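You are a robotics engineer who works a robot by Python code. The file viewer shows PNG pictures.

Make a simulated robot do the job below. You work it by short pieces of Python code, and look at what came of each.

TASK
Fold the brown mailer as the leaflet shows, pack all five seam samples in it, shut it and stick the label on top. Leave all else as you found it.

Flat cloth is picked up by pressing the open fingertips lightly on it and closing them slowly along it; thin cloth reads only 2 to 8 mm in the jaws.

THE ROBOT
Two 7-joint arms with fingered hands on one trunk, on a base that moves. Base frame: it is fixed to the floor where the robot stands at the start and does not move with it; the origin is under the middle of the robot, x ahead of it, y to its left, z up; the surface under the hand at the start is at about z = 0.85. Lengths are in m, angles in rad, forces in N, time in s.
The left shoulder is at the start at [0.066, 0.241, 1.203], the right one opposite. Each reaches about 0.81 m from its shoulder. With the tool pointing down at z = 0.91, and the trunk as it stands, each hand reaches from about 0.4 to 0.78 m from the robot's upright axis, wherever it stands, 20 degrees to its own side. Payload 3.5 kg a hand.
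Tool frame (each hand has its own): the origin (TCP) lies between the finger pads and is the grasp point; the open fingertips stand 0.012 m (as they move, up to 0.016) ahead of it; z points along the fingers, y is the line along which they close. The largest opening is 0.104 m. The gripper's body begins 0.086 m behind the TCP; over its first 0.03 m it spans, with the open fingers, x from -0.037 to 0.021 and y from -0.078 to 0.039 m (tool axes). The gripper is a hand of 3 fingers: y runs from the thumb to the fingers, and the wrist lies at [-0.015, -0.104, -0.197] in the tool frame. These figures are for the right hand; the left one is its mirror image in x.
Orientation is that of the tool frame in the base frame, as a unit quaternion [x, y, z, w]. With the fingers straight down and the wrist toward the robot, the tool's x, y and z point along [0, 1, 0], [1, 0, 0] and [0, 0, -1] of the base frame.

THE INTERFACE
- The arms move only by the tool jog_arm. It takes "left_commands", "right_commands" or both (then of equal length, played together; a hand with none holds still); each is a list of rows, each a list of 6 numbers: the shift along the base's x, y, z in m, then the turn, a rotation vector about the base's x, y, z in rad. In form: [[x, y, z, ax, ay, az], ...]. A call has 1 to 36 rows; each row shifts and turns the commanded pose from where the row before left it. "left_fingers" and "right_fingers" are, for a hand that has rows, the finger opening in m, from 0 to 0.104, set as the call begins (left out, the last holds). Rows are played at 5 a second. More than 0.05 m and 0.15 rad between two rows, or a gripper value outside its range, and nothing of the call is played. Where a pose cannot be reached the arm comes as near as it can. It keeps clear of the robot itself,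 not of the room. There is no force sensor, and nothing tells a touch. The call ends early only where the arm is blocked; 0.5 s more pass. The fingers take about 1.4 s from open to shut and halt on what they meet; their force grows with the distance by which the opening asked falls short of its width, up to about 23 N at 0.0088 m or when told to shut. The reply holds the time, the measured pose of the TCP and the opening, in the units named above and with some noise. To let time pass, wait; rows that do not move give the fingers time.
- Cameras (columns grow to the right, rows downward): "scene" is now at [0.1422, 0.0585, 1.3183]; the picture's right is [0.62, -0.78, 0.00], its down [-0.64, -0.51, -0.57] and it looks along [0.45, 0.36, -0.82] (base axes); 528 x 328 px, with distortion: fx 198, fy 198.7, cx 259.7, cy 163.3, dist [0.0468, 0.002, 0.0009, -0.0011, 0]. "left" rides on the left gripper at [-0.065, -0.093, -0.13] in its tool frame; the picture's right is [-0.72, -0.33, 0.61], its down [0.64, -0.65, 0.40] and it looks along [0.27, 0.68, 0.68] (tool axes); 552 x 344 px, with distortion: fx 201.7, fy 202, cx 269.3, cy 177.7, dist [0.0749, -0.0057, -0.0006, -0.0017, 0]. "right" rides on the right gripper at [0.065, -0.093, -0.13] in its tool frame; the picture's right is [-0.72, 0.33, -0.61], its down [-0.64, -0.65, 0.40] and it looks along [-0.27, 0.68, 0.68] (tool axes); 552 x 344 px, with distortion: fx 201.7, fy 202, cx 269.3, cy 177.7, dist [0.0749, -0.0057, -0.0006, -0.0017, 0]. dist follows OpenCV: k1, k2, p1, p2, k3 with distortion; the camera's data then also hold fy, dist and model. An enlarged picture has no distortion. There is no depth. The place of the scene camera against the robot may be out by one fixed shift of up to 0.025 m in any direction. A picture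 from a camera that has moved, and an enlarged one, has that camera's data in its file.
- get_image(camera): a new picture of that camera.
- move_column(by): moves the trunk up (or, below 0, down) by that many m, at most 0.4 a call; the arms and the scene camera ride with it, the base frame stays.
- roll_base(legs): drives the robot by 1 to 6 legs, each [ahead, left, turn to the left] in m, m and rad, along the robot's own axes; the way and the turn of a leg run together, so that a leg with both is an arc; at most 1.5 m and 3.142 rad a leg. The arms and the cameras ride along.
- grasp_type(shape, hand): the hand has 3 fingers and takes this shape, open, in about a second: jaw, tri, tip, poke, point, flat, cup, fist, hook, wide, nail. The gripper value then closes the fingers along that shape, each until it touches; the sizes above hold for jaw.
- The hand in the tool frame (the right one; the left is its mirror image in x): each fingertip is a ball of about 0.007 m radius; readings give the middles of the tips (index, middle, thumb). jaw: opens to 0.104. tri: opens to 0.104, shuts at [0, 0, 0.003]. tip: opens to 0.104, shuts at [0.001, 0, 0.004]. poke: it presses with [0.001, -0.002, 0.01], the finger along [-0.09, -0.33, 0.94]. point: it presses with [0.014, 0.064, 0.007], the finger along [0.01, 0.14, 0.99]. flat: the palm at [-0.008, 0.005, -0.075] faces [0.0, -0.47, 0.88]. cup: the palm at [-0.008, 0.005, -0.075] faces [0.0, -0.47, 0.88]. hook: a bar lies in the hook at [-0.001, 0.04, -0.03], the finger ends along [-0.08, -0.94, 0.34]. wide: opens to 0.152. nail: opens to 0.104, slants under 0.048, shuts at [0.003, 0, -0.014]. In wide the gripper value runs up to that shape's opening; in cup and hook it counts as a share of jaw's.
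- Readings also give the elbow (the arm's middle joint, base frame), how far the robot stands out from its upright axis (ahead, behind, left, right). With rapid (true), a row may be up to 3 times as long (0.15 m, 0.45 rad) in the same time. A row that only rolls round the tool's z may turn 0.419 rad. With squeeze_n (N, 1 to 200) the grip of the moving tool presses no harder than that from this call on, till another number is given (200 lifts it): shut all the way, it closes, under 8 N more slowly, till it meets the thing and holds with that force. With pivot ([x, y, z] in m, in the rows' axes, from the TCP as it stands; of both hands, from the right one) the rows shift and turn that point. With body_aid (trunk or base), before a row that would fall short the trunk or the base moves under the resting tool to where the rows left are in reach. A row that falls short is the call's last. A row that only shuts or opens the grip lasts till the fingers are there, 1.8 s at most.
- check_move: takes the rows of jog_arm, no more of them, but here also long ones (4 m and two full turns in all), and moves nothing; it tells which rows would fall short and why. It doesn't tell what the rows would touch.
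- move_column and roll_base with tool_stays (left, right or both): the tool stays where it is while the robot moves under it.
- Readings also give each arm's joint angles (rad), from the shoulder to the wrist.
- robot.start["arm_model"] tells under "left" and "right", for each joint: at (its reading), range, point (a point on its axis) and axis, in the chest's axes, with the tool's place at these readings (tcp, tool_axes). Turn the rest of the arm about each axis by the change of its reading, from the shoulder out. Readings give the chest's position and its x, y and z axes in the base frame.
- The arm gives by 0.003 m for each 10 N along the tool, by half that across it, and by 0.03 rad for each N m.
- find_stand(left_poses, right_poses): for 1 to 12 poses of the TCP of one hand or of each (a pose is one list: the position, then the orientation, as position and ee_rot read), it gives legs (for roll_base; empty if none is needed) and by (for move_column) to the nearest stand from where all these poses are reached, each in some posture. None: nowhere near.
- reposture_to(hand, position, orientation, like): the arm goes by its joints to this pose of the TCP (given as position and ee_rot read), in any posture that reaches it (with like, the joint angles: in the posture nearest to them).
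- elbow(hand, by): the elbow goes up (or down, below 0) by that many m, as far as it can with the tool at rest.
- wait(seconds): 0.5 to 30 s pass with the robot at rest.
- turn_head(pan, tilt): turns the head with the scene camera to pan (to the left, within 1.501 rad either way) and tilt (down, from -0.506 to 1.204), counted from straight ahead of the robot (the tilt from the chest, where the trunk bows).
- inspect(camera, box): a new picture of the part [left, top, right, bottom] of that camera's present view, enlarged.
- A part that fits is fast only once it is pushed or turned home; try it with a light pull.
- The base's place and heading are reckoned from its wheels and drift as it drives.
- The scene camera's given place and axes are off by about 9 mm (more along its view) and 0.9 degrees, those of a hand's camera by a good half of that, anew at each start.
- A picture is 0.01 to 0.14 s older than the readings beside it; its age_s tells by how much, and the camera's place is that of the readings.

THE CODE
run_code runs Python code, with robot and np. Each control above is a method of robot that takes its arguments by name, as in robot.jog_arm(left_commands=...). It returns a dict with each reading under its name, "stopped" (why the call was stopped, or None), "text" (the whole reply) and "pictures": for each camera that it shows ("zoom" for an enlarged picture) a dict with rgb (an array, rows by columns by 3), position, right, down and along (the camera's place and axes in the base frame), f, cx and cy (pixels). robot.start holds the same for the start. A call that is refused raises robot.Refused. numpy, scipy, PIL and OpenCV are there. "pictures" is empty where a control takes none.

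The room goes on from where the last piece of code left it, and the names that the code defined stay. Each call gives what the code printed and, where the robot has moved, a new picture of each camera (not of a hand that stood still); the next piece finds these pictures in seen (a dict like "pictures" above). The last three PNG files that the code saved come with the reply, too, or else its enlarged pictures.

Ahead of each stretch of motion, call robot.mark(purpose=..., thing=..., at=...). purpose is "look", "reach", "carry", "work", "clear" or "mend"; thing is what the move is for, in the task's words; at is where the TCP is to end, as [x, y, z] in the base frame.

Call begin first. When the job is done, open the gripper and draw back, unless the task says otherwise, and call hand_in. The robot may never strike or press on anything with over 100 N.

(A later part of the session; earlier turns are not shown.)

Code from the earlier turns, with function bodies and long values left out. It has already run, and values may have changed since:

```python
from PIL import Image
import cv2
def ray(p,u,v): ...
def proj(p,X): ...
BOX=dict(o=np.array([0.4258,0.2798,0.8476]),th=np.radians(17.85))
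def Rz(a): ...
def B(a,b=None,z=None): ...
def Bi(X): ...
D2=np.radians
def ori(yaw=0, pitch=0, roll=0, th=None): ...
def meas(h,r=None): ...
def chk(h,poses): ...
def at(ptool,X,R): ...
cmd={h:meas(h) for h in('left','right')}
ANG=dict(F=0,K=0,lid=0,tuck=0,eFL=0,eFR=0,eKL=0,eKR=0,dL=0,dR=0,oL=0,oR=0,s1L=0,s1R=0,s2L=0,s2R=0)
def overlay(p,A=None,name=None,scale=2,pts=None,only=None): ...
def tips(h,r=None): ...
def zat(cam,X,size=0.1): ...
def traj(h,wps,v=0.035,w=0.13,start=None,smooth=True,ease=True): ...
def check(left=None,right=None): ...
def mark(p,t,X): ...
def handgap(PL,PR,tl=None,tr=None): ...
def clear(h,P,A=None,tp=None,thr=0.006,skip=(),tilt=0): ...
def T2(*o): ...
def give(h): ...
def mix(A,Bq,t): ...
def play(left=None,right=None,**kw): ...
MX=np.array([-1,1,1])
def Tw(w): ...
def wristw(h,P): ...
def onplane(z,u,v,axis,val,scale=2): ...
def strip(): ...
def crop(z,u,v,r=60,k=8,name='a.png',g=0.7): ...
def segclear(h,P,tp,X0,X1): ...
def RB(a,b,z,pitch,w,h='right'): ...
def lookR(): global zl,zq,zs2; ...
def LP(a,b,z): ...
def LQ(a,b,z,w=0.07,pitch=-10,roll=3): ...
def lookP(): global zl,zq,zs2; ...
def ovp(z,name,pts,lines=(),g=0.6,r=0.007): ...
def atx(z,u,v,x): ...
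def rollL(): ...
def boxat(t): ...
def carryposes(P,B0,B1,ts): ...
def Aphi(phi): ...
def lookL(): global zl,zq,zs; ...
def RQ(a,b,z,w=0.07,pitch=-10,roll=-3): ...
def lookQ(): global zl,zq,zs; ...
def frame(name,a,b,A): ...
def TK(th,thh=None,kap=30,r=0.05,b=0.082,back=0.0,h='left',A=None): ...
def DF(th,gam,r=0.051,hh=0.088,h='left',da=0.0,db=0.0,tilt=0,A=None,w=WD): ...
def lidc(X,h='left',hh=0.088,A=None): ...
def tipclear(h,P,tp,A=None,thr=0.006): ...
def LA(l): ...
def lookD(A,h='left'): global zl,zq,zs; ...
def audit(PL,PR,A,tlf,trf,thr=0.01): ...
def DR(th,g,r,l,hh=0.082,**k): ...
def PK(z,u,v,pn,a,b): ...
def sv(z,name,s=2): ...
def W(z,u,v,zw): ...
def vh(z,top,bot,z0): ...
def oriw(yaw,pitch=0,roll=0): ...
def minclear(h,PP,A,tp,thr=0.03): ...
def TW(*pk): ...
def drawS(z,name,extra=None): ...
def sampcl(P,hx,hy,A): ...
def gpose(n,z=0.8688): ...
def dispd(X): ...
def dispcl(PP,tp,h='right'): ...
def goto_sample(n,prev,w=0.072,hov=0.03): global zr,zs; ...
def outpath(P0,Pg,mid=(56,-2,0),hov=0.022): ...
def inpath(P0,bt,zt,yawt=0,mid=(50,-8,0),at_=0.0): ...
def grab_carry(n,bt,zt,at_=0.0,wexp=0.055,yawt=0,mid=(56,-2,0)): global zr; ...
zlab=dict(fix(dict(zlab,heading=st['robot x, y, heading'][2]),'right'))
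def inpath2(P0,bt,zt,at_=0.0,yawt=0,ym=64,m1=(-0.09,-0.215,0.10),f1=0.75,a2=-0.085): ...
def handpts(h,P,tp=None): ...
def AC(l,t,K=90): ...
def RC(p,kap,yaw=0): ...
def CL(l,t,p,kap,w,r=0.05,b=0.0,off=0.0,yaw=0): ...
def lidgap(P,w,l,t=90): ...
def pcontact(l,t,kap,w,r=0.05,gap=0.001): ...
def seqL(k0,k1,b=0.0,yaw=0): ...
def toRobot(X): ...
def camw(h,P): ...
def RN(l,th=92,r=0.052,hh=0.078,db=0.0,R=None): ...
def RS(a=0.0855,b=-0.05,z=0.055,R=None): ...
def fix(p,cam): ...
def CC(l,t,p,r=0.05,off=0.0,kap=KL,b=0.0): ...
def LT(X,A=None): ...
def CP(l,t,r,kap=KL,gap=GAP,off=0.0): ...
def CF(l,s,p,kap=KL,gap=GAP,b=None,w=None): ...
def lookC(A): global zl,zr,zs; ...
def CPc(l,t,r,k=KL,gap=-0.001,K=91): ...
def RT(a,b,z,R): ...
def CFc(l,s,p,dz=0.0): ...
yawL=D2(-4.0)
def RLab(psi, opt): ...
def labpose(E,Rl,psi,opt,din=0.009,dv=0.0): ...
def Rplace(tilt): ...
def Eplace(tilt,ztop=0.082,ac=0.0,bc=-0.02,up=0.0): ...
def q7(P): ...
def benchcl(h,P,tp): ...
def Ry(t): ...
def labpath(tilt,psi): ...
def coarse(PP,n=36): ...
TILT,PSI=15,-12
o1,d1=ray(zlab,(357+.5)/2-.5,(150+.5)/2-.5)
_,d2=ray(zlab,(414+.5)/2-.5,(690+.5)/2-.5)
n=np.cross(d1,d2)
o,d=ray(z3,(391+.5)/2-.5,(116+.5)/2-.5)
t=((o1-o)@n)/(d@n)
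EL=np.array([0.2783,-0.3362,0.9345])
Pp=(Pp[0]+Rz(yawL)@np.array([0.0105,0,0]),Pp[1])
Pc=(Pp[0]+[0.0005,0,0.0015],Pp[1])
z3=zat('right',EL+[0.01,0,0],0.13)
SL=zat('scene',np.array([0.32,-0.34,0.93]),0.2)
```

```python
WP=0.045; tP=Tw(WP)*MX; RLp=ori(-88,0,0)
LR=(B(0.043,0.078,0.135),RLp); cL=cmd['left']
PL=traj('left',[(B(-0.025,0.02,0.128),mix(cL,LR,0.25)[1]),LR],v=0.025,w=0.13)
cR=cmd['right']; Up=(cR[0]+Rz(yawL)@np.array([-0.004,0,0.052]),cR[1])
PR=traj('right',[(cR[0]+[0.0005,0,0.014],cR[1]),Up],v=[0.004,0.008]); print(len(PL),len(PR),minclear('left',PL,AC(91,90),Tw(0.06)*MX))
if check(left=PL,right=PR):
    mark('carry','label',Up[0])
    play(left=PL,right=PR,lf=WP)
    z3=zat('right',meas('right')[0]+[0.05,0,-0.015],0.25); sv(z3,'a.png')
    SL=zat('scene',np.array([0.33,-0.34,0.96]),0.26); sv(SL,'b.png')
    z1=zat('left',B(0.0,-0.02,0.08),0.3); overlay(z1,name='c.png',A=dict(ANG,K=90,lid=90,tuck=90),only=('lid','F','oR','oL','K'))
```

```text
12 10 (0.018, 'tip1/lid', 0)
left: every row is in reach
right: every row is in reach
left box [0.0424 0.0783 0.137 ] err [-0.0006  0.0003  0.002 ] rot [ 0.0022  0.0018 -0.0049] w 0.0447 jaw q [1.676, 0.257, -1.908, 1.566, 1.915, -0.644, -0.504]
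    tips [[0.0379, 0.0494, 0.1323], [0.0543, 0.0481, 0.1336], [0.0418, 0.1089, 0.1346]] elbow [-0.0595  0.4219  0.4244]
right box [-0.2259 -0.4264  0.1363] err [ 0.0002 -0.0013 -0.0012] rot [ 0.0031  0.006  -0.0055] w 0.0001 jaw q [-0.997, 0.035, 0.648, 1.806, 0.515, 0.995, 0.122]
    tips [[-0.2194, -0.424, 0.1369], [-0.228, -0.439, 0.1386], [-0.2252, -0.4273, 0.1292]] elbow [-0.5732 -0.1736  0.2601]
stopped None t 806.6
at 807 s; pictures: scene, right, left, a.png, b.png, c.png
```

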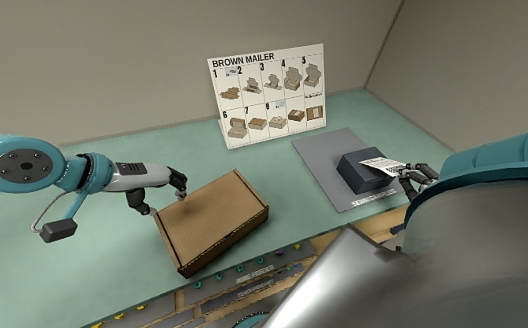

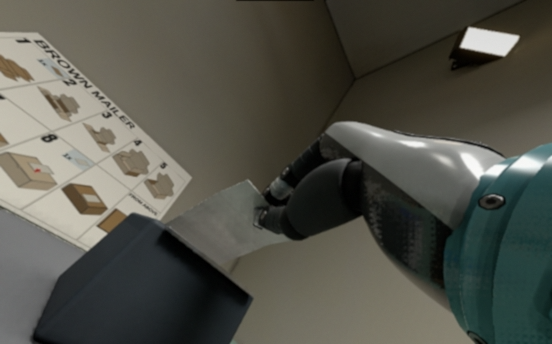

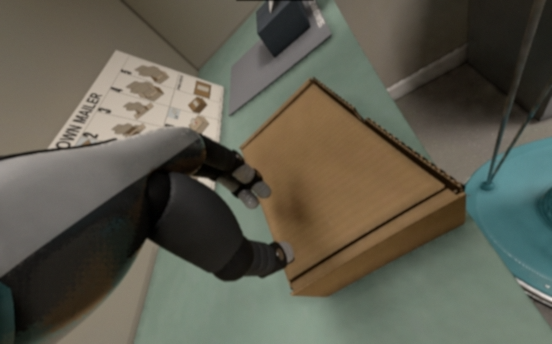

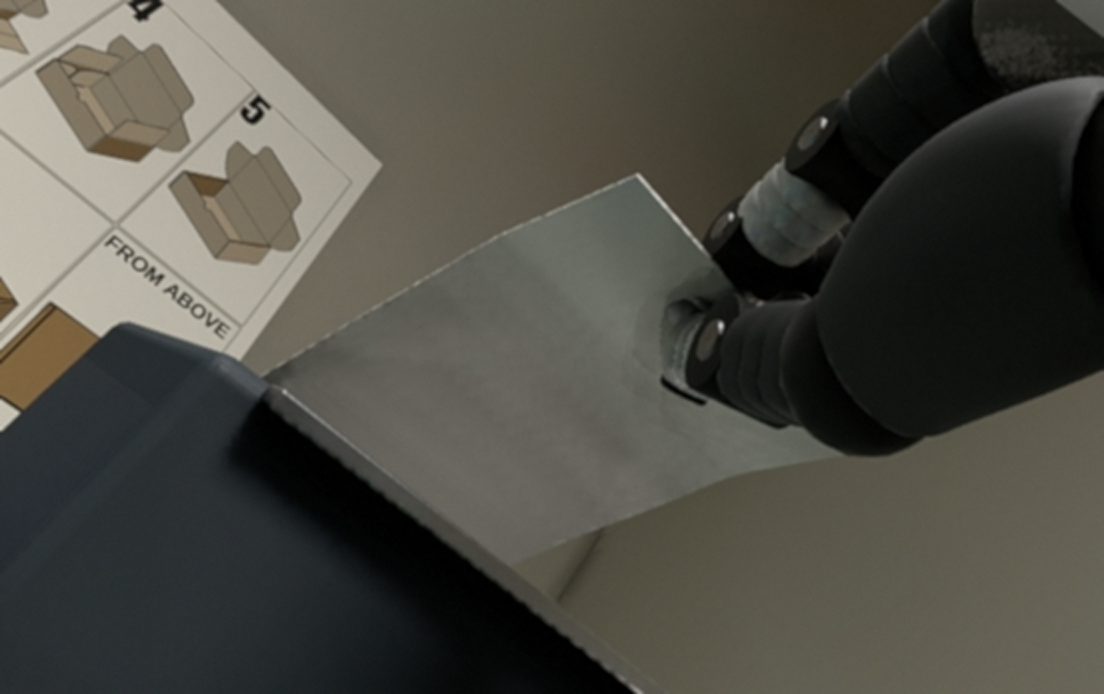

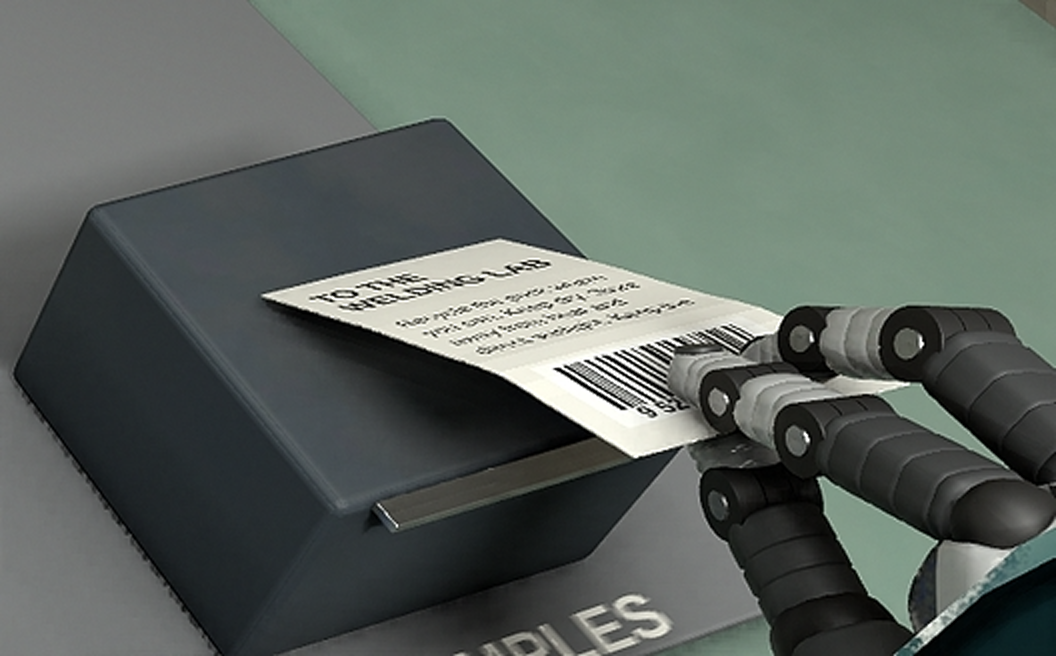

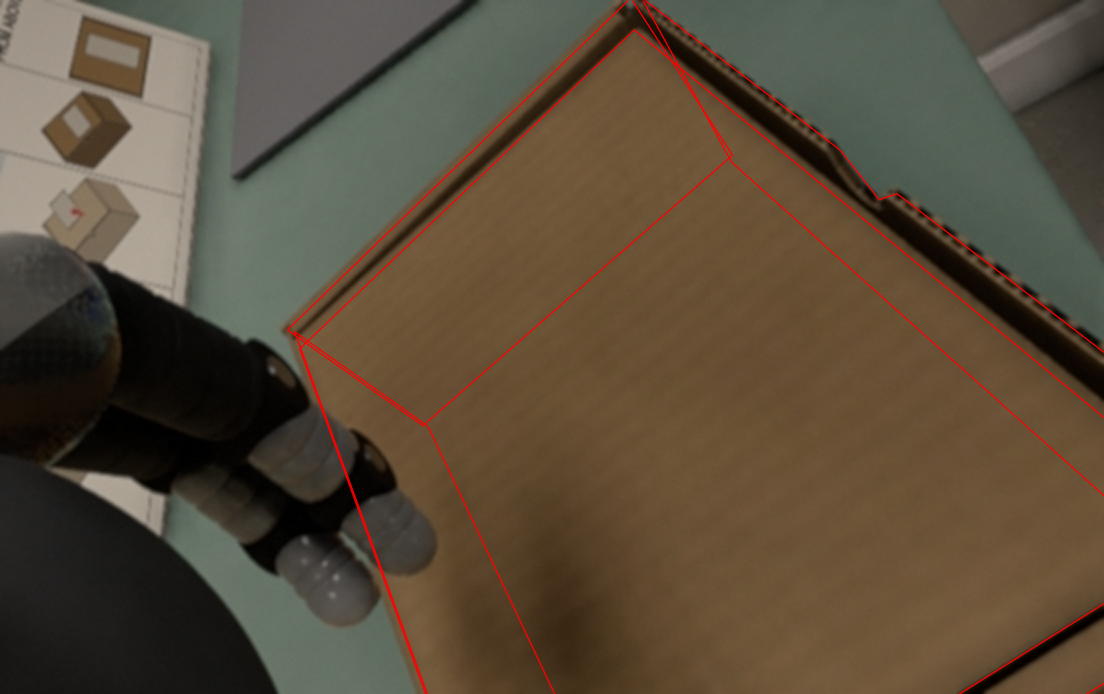

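```python
cR=cmd['right']
def Rhand(yaw,tilt): return Rz(D2(yaw))@Ry(tilt)@RLab(PSI,'A')
wp=[(cR[0]+[0,0.004,0.035],Rhand(-3,13)),(np.array([0.295,-0.27,1.04]),Rhand(1,12)),(np.array([0.305,-0.12,1.035]),Rhand(9,12))]
PR=traj('right',wp,v=[0.012,0.02,0.025],w=0.08)
if check(right=PR):
    mark('carry','label',wp[-1][0])
    play(right=PR)
    X=meas('right')[0]+[0.04,0.005,-0.03]
    z3=zat('right',X,0.22); sv(z3,'a.png')
    SL=zat('scene',X,0.24); sv(SL,'b.png')
    z1=zat('left',X,0.24); sv(z1,'c.png')
```

```text
right: every row is in reach
left box [0.0424 0.0781 0.1369] err [-0.0006  0.0001  0.0019] rot [ 0.0022  0.0018 -0.0049] w 0.0447 jaw q [1.684, 0.257, -1.908, 1.571, 1.911, -0.642, -0.494]
    tips [[0.0379, 0.0492, 0.1322], [0.0543, 0.0479, 0.1335], [0.0418, 0.1087, 0.1345]] elbow [-0.0595  0.4219  0.4244]
right box [-0.1448 -0.2232  0.1821] err [ 0.0019  0.     -0.0015] rot [-0.0029  0.0022 -0.0046] w 0.0001 jaw q [-1.086, 0.035, 0.136, 2.234, 0.456, 0.967, -0.342]
    tips [[-0.1391, -0.2194, 0.183], [-0.1441, -0.236, 0.1845], [-0.1435, -0.224, 0.1751]] elbow [-0.5856 -0.1584  0.2745]
stopped None t 809.8
at 810 s; pictures: scene, right, a.png, b.png, c.png
```

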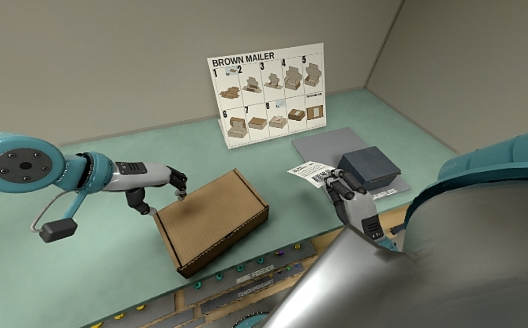

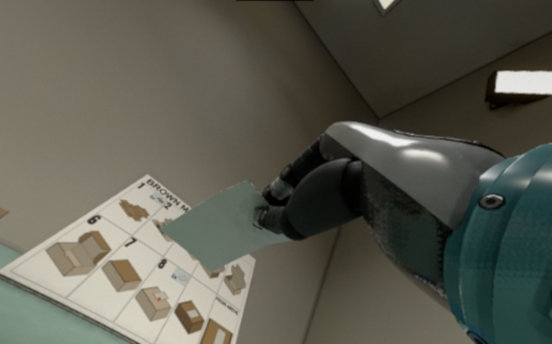

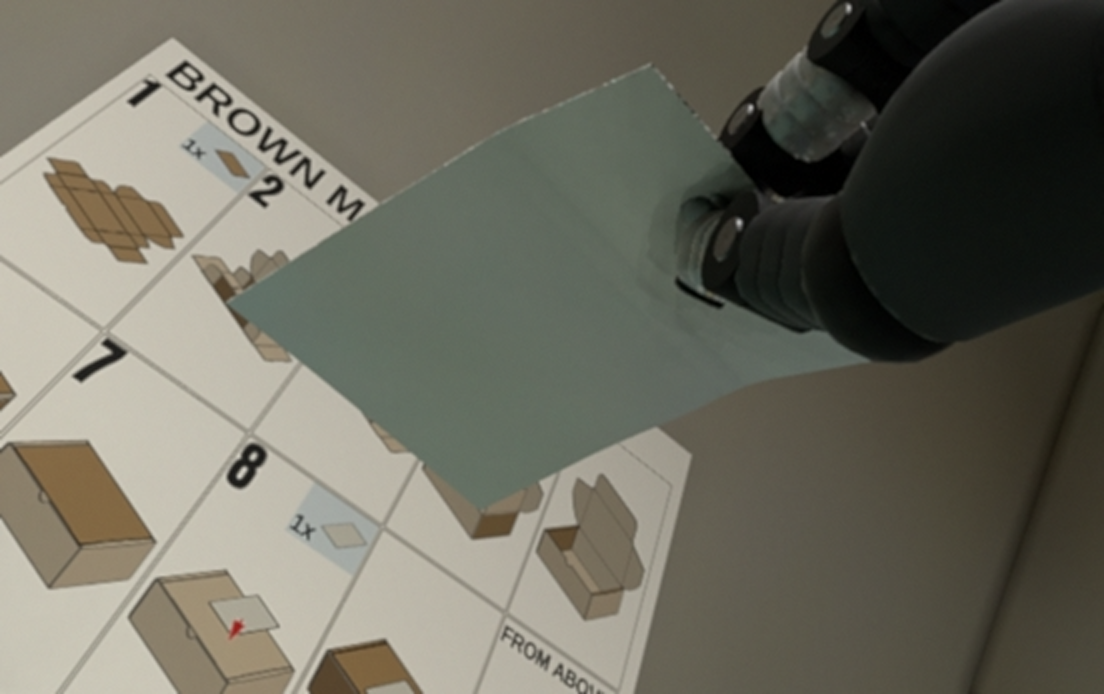

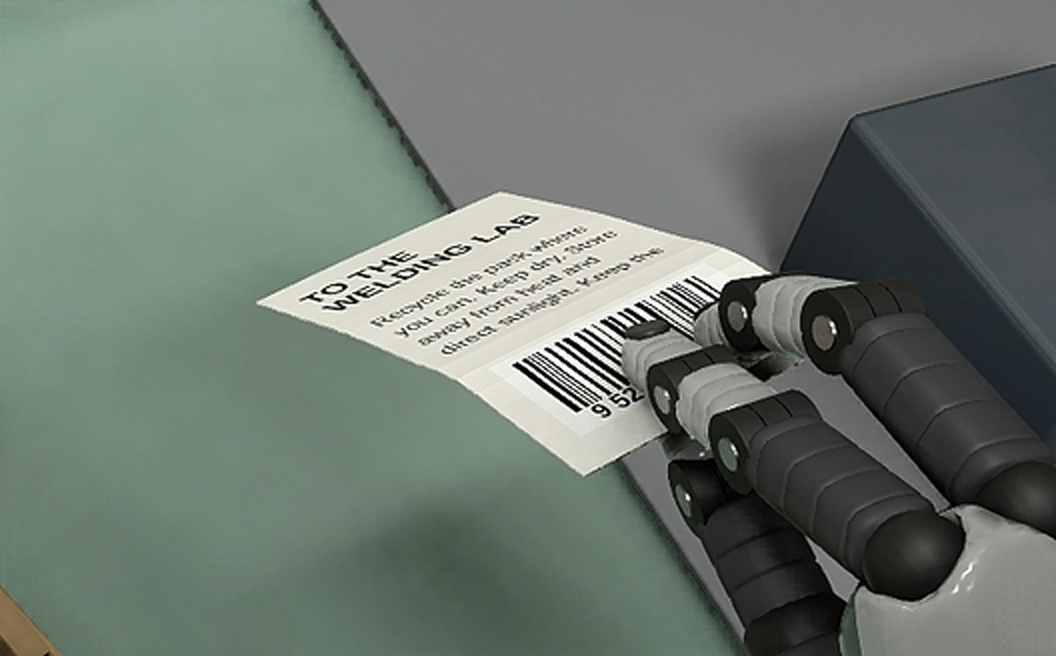

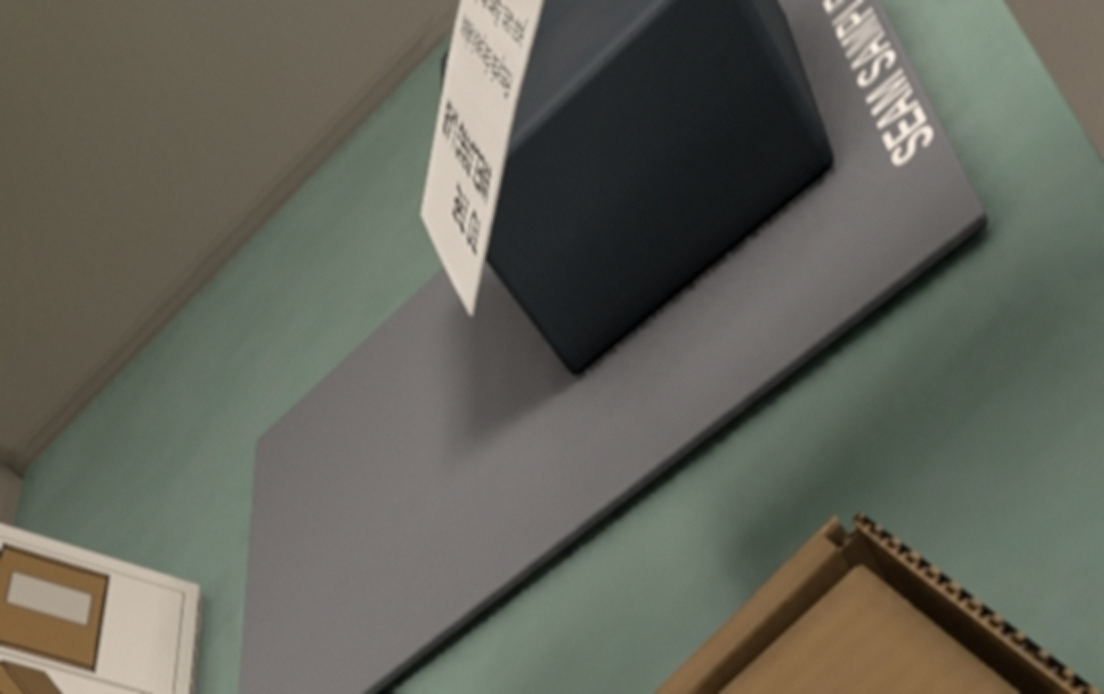

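```python
FL,e1=TW((z3,229,301),(SL,257,302),(z1,472,314)); FR,e2=TW((z3,483,511),(SL,501,191),(z1,421,214)); NL,e3=TW((z3,651,65),(SL,586,475)); HL,e4=TW((z3,510,128),(SL,455,378))
print(e1,e2,e3,e4)
Pm=meas('right'); Rl=Pm[1]@RLab(PSI,'A').T
for nm,X in (('FL',FL),('FR',FR),('NL',NL),('HL',HL)): print(nm,X.round(4),((X-Pm[0])@Rz(D2(9))).round(4))
print('far edge yaw',np.degrees(np.arctan2((FL-FR)[1],(FL-FR)[0]))-90,'width',np.linalg.norm(FL-FR),'len',np.linalg.norm(FL-HL)+np.linalg.norm(HL-NL))
LT_={k:(X-Pm[0])@Pm[1] for k,X in (('FL',FL),('FR',FR),('NL',NL),('HL',HL))}
zs=zat('scene',B(0,0,0.07),0.45); overlay(zs,name='a.png',A=dict(ANG,K=90,lid=90,tuck=90),only=('lid','F','oR','oL','K'))
zl=zat('left',B(0,0.03,0.08),0.36); overlay(zl,name='b.png',A=dict(ANG,K=90,lid=90,tuck=90),only=('lid','F','oR','oL','K'))
```

```text
[0.001, 0.0008, 0.0005] [0.0005, 0.0004, 0.0006] [0.001, 0.001] [0.0002, 0.0002]
FL [ 0.3911 -0.0687  0.9832] [ 0.0913  0.037  -0.0503]
FR [ 0.4022 -0.1442  0.9812] [ 0.0904 -0.0393 -0.0523]
NL [ 0.2943 -0.0839  1.0368] [-0.0068  0.0371  0.0033]
HL [ 0.3298 -0.0785  1.0264] [ 0.0292  0.0369 -0.0071]
far edge yaw 8.338320990670525 width 0.07630760119411434 len 0.11305602259606262
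at 810 s; pictures: a.png, b.png
```

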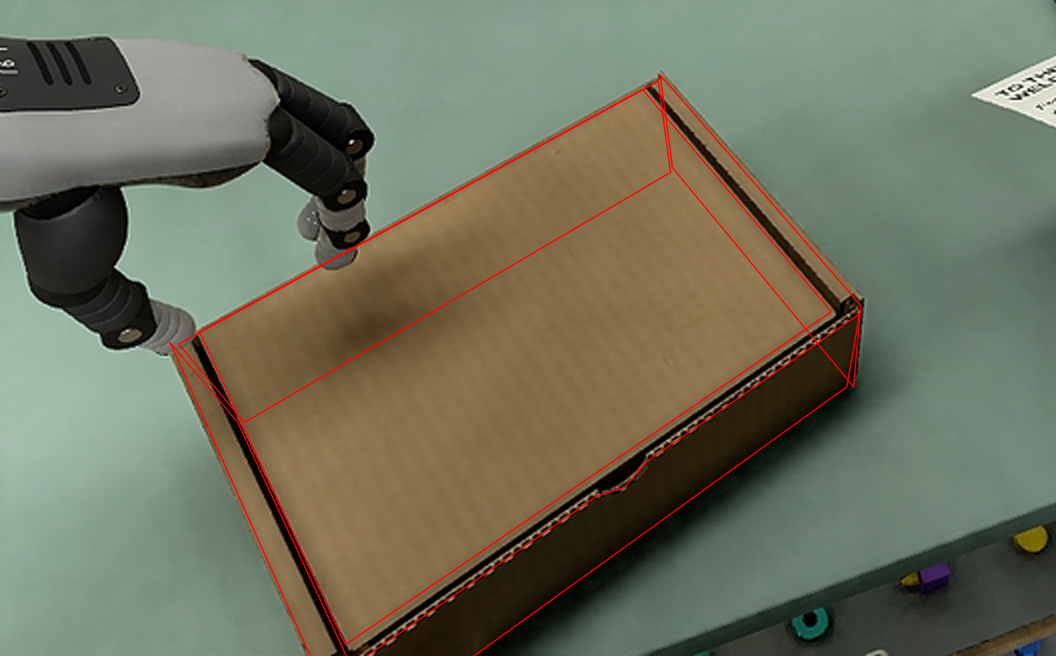

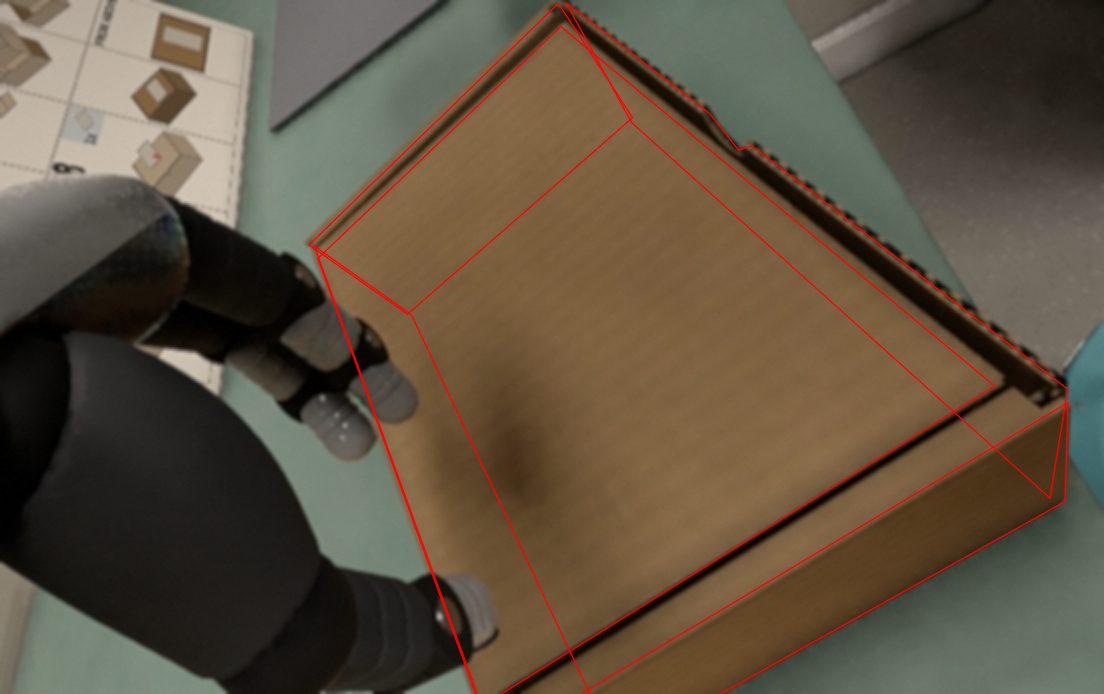

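```python
yb=np.degrees(BOX['th']); Rh1=Rhand(yb+0.5,12); Fm=(LT_['FL']+LT_['FR'])/2
AF,BF,ZF=0.0585,-0.020,0.0812
Hov=at(Fm,B(AF,BF,ZF+0.011),Rh1)
Low=(B(AF-0.1035,BF+0.001,ZF+0.030),Rhand(yb+0.5,16))
PR=traj('right',[(Hov[0]+[-0.002,-0.06,0.03],Rhand(yb-1,12)),Hov],v=[0.028,0.016],w=0.08)
t00=Tw(0.002)
print(Bi(Hov[0]),Bi(Low[0]),clear('right',Low,AC(91,90),t00,0.012),clear('right',Low,AC(91,90),Tw(0.016),0.012),benchcl('right',Low,t00),toRobot(wristw('right',Low)),handgap(meas('left'),Hov,tP,t00))
print(chk('right',PR+[Low]))
if check(right=PR):
    mark('carry','label',Hov[0])
    play(right=PR)
    X=B(0.0,-0.02,0.10)
    zs=zat('scene',X,0.3); zl=zat('left',X,0.26)
    tgt=B(np.array([[AF,BF+0.038,ZF],[AF,BF-0.038,ZF],[AF-0.115,BF-0.038,0.078],[AF-0.115,BF+0.038,0.078]]))
    def drawT(z,name):
        im=overlay(z,A=dict(ANG,K=90,lid=90,tuck=90),only=('lid',)); uv=(proj(z,tgt)+.5)*2-.5
        cv2.polylines(im,[np.round(uv*8).astype(np.int32)],True,(0,255,0),1,cv2.LINE_AA,3); Image.fromarray(im).save(name)
    drawT(zs,'a.png'); drawT(zl,'b.png')
```

```text
[-0.0324 -0.0202  0.1433] [-0.045  -0.019   0.1112] {'thumb/F': 0.01} {'thumb/lid': 0.005, 'thumb/F': 0.003, 'thumb/tuck': 0.004} (0.067, 'cam') [ 0.121 -0.112  0.917] (0.068, 'finger', 'finger')
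every row is in reach
right: every row is in reach
left box [0.0422 0.0781 0.1371] err [-0.0008  0.0001  0.0021] rot [ 0.002  -0.0002 -0.0069] w 0.0447 jaw q [1.682, 0.257, -1.909, 1.569, 1.911, -0.642, -0.496]
    tips [[0.0376, 0.0491, 0.1324], [0.0541, 0.0478, 0.1337], [0.0417, 0.1087, 0.1347]] elbow [-0.0595  0.4219  0.4244]
right box [-0.031  -0.0209  0.1415] err [ 0.0014 -0.0007 -0.0018] rot [-0.0015 -0.0018 -0.0049] w 0.0001 jaw q [-0.422, 0.215, -0.639, 1.943, 0.822, 1.077, -1.159]
    tips [[-0.0258, -0.0164, 0.1424], [-0.0288, -0.0335, 0.1439], [-0.0299, -0.0222, 0.1345]] elbow [-0.4397 -0.1832  0.1525]
stopped None t 812.7
at 813 s; pictures: scene, right, a.png, b.png
```

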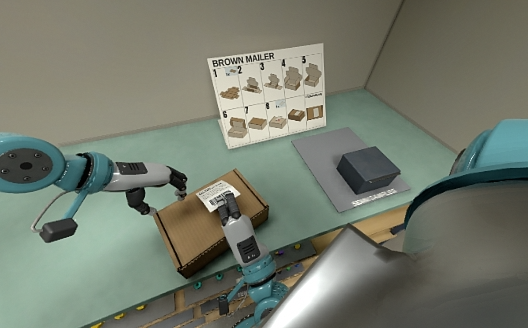

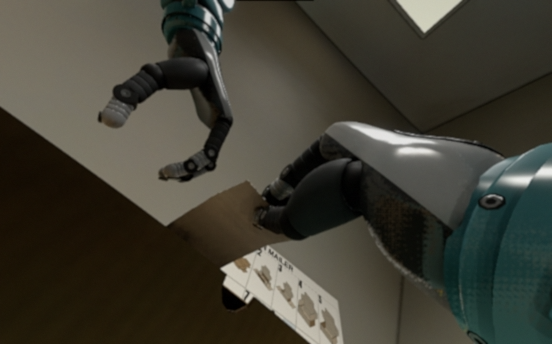

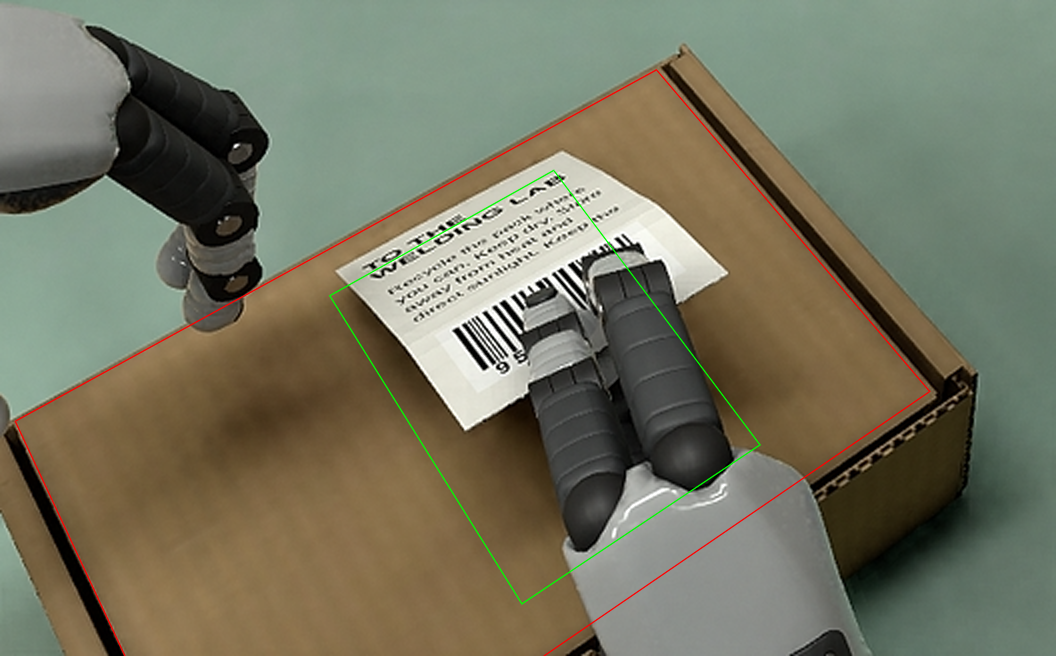

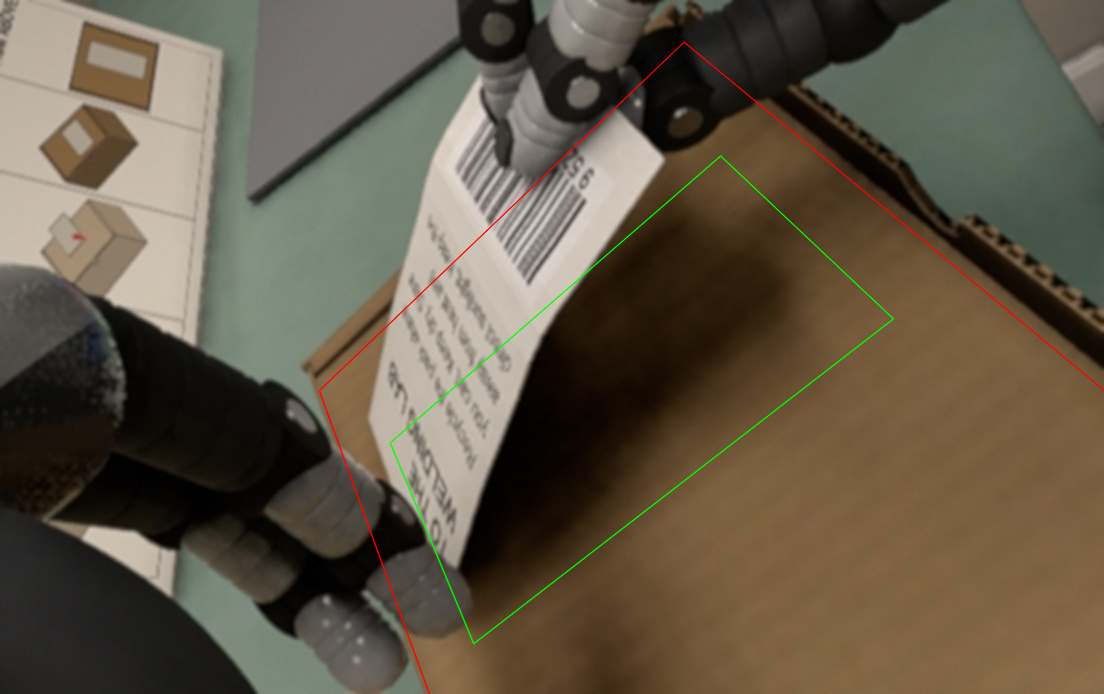

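```python
fr=T2((zs,562,151),(zl,369,417)); nl=T2((zs,466,431),(zl,665,158)); print('far right',fr,'near left',nl,'far left',onplane(zs,336,271,2,fr[0][2]+0.002))
er=Rz(BOX['th'])@np.array([0.0012,-0.0007,-0.0018])
Land=(Hov[0]-er+[0,0,-0.011],Hov[1]); Low=(B(AF-0.1030,BF+0.001,ZF+0.033)-er,Rhand(yb+0.5,16))
Mid=((Land[0]+Low[0])/2+Rz(BOX['th'])@np.array([-0.001,0,0]),mix(Land,Low,0.5)[1])
PR=traj('right',[Land,Mid,Low],v=0.005,w=0.05)
Lh=(B(0.039,BF,0.110),RLp)
PL=traj('left',[(B(0.042,0.02,0.128),RLp),Lh],v=0.016); PL=[cmd['left']]*(len(PR)+2-len(PL))+PL
print(len(PR),len(PL),handgap(Lh,Low,tP,t00),Bi((Lh[1]@tP.T).T+Lh[0]).round(4))
if abs(fr[0][0]-AF)<0.005 and abs(fr[0][1]-(BF-0.038))<0.005 and check(left=PL,right=PR):
    mark('carry','label',Low[0])
    play(left=PL,right=PR)
    zs=zat('scene',B(0.0,-0.02,0.09),0.3); zl=zat('left',B(0.0,-0.02,0.09),0.26); drawT(zs,'a.png'); drawT(zl,'b.png')
```

```text
far right (array([ 0.0572, -0.0617,  0.0899]), [0.0001, 0.0001]) near left (array([-0.0406,  0.0127,  0.1441]), [0.0001, 0.0001]) far left [0.0571 0.0136 0.0919]
8 10 (0.07, 'knuckle', 'finger') [[ 0.034  -0.0497  0.106 ]
 [ 0.051  -0.0491  0.106 ]
 [ 0.038   0.01    0.1075]]
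left: every row is in reach
right: every row is in reach
left box [ 0.0386 -0.0193  0.1107] err [-0.0004  0.0007  0.0007] rot [ 0.002  -0.0002 -0.0069] w 0.0447 jaw q [1.59, -0.047, -1.89, 1.292, 1.869, -0.641, -0.429]
    tips [[0.034, -0.0482, 0.106], [0.0505, -0.0495, 0.1073], [0.0381, 0.0113, 0.1083]] elbow [-0.0542  0.3315  0.397 ]
right box [-0.0442 -0.0195  0.1142] err [ 0.0015 -0.0012 -0.0018] rot [-0.0003  0.0009 -0.0047] w 0.0001 jaw q [-0.461, 0.204, -0.644, 1.904, 0.833, 1.084, -1.152]
    tips [[-0.0389, -0.015, 0.1148], [-0.0418, -0.0321, 0.1164], [-0.0435, -0.0207, 0.1071]] elbow [-0.453  -0.1803  0.1545]
stopped None t 815.3
at 815 s; pictures: scene, right, left, a.png, b.png
```

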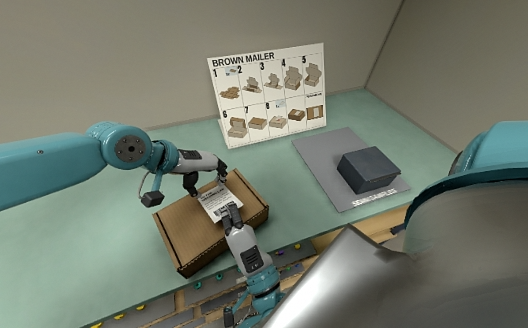

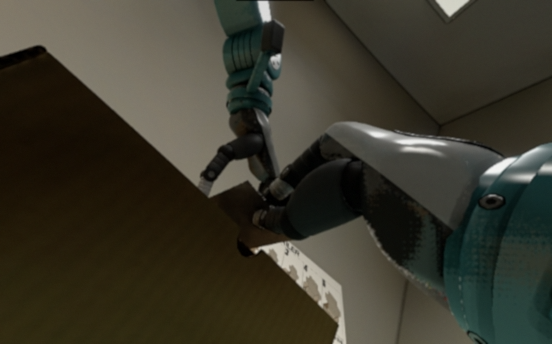

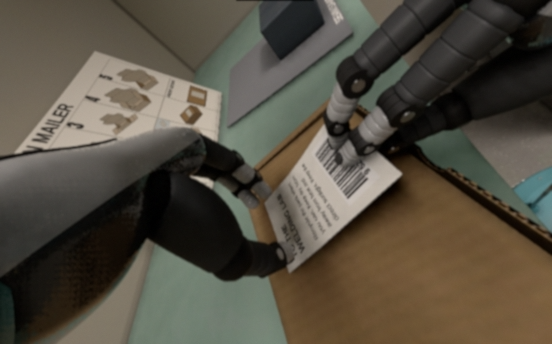

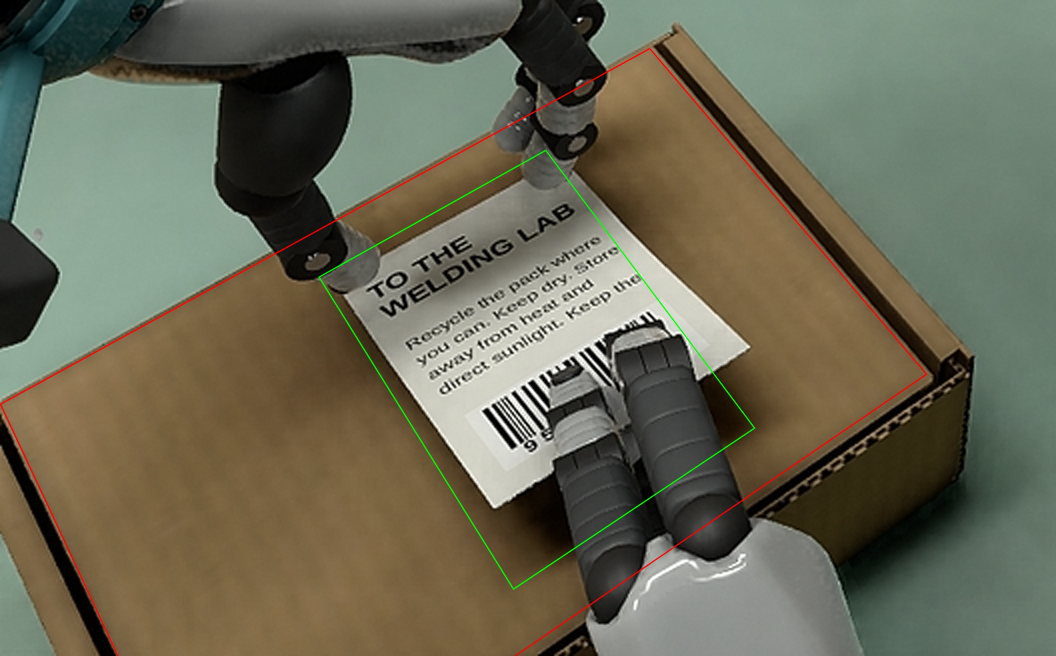

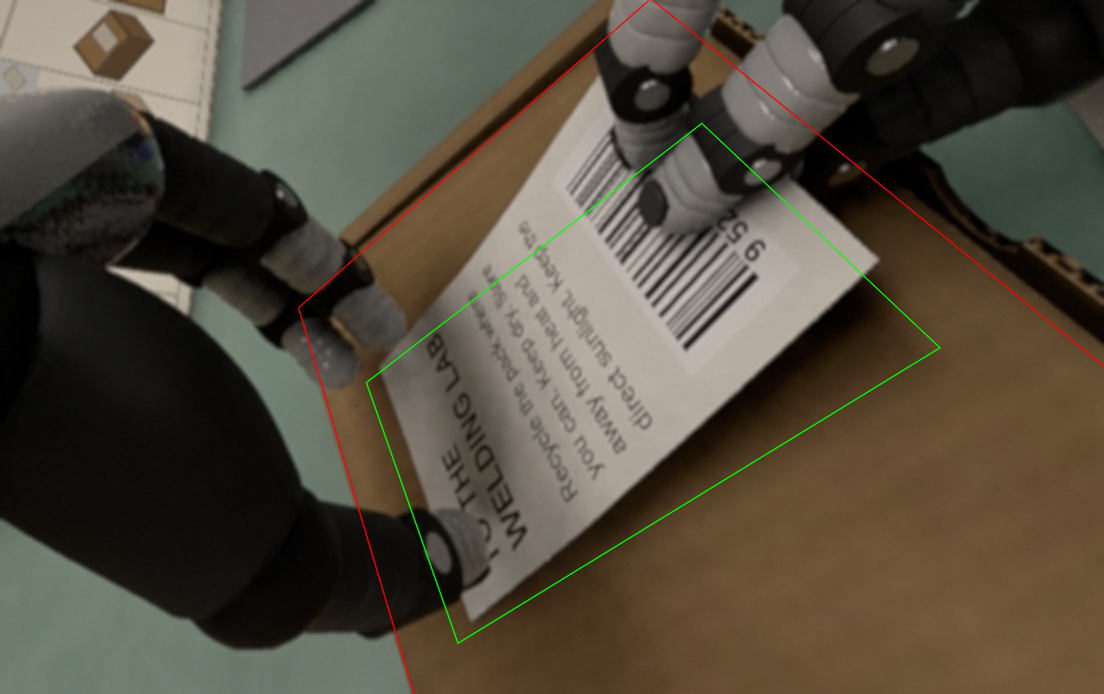

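```python
BL=-0.0238
Lp=(B(0.0365,BL,0.0875),RLp)
cR=cmd['right']; bx=lambda a,b,z: Rz(BOX['th'])@np.array([a,b,z])
wR=[(cR[0]+bx(-0.026,-0.004,0.002),cR[1]),(cR[0]+bx(-0.036,-0.06,0.012),Rhand(yb-2,16)),(cR[0]+bx(-0.04,-0.17,0.03),Rhand(yb-8,18))]
PR=[cR]+traj('right',wR,v=[0.009,0.02,0.03],w=0.08); print(minclear('right',PR,AC(91,90),Tw(0.016)))
if check(right=PR):
    mark('work','label',Lp[0])
    play(left=traj('left',[Lp],v=0.005),show=False); print(give('left'),Bi(tips('left')).round(4))
    zl=zat('left',B(0.0,-0.02,0.09),0.24); drawT(zl,'a.png')
```

```text
(0.007, 'thumb/F', 1)
right: every row is in reach
[-0.0006 -0.0004  0.0039] [[ 0.0314 -0.0532  0.0868]
 [ 0.0479 -0.0528  0.0878]
 [ 0.0353  0.0064  0.0889]]
at 817 s; pictures: scene, left, a.png
```

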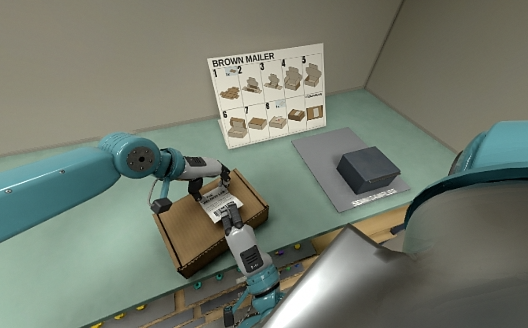

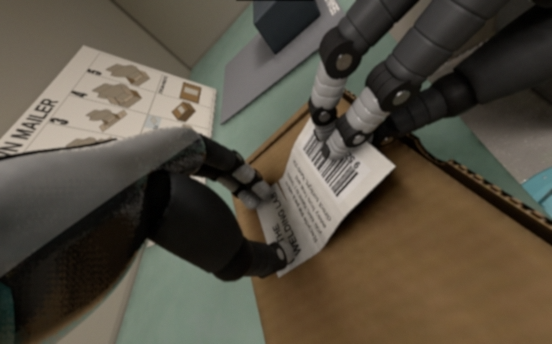

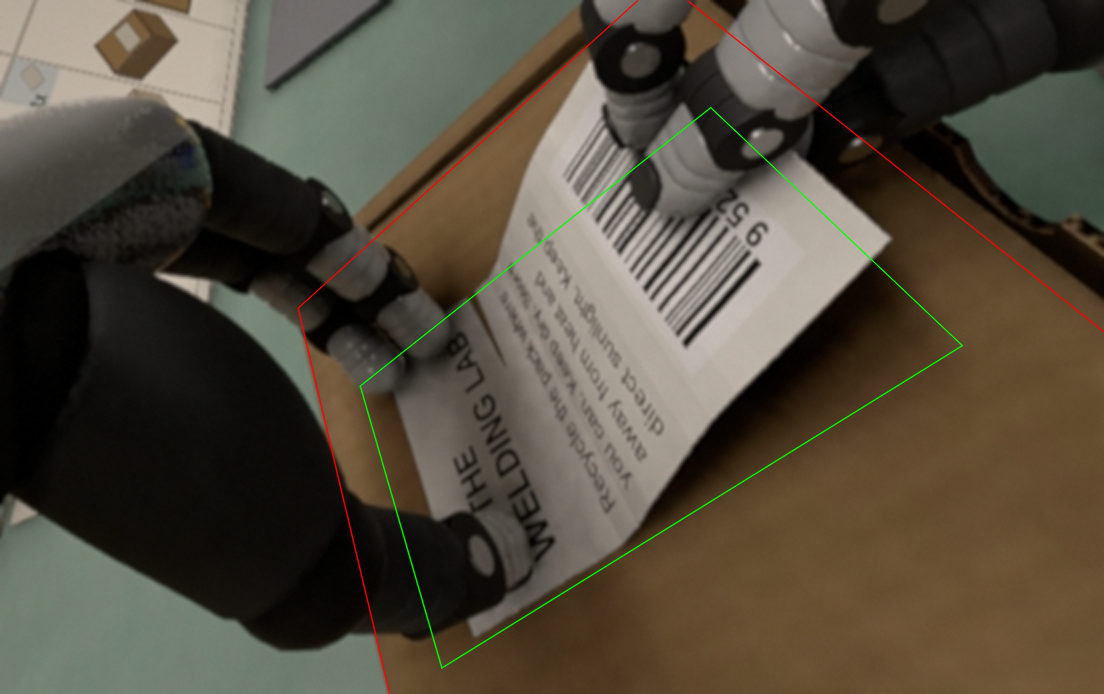

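```python
mark('clear','label',wR[-1][0])
play(right=PR,rf=0.016)
zs=zat('scene',B(0.0,-0.02,0.09),0.3); zl=zat('left',B(0.0,-0.02,0.09),0.24); drawT(zs,'a.png'); drawT(zl,'b.png')
```

```text
left box [ 0.0357 -0.0247  0.0914] err [-0.0008 -0.0009  0.0039] rot [-0.0042 -0.0015 -0.0049] w 0.0464 jaw q [1.436, -0.04, -1.747, 1.257, 1.662, -0.731, -0.405]
    tips [[0.0302, -0.0544, 0.0877], [0.0471, -0.0553, 0.0868], [0.0347, 0.0066, 0.0882]] elbow [-0.0608  0.33    0.3525]
right box [-0.0831 -0.1885  0.1445] err [ 0.0026 -0.0002 -0.0015] rot [-0.0024 -0.0019 -0.0027] w 0.0161 jaw q [-0.787, 0.531, -0.326, 2.19, 1.072, 1.175, -1.061]
    tips [[-0.0732, -0.1842, 0.1571], [-0.0788, -0.2005, 0.1587], [-0.0849, -0.1879, 0.1285]] elbow [-0.4953 -0.2843  0.2308]
stopped None t 821.6
at 822 s; pictures: scene, right, a.png, b.png
```

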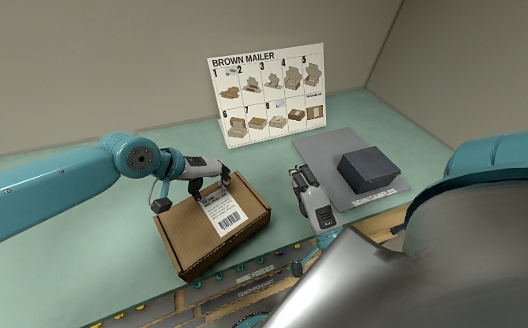

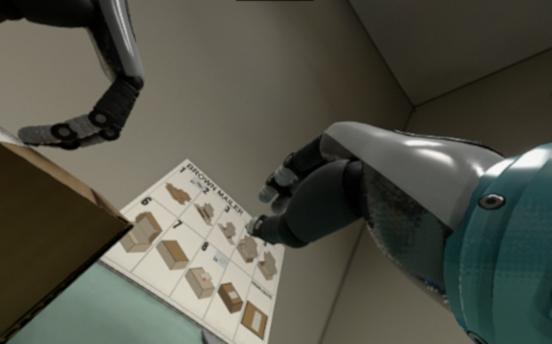

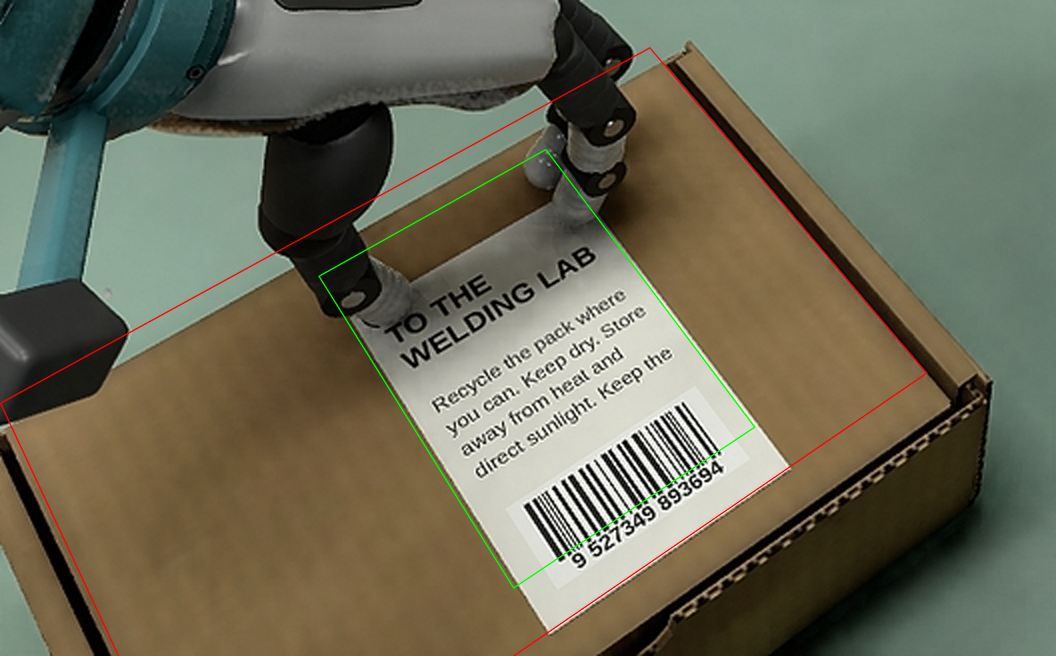

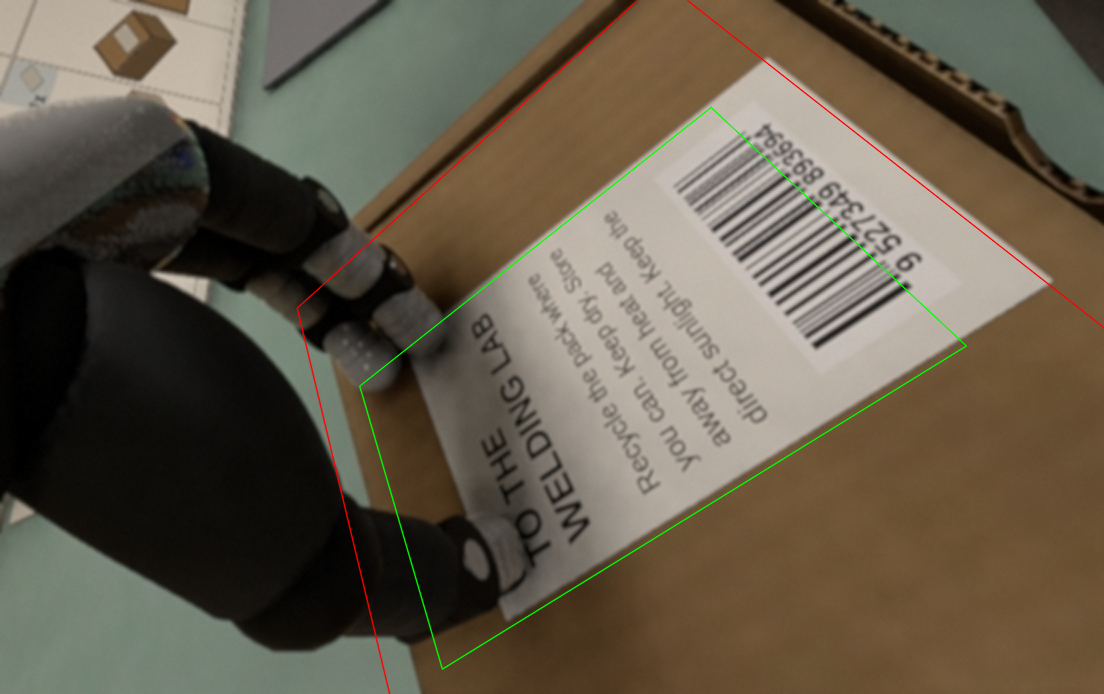

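```python
zs=zat('scene',B(-0.01,0,0.06),0.46); sv(zs,'a.png')
zl2=zat('left',B(-0.02,0.03,0.08),0.4); sv(zl2,'b.png')
```

```text
at 822 s; pictures: a.png, b.png
```

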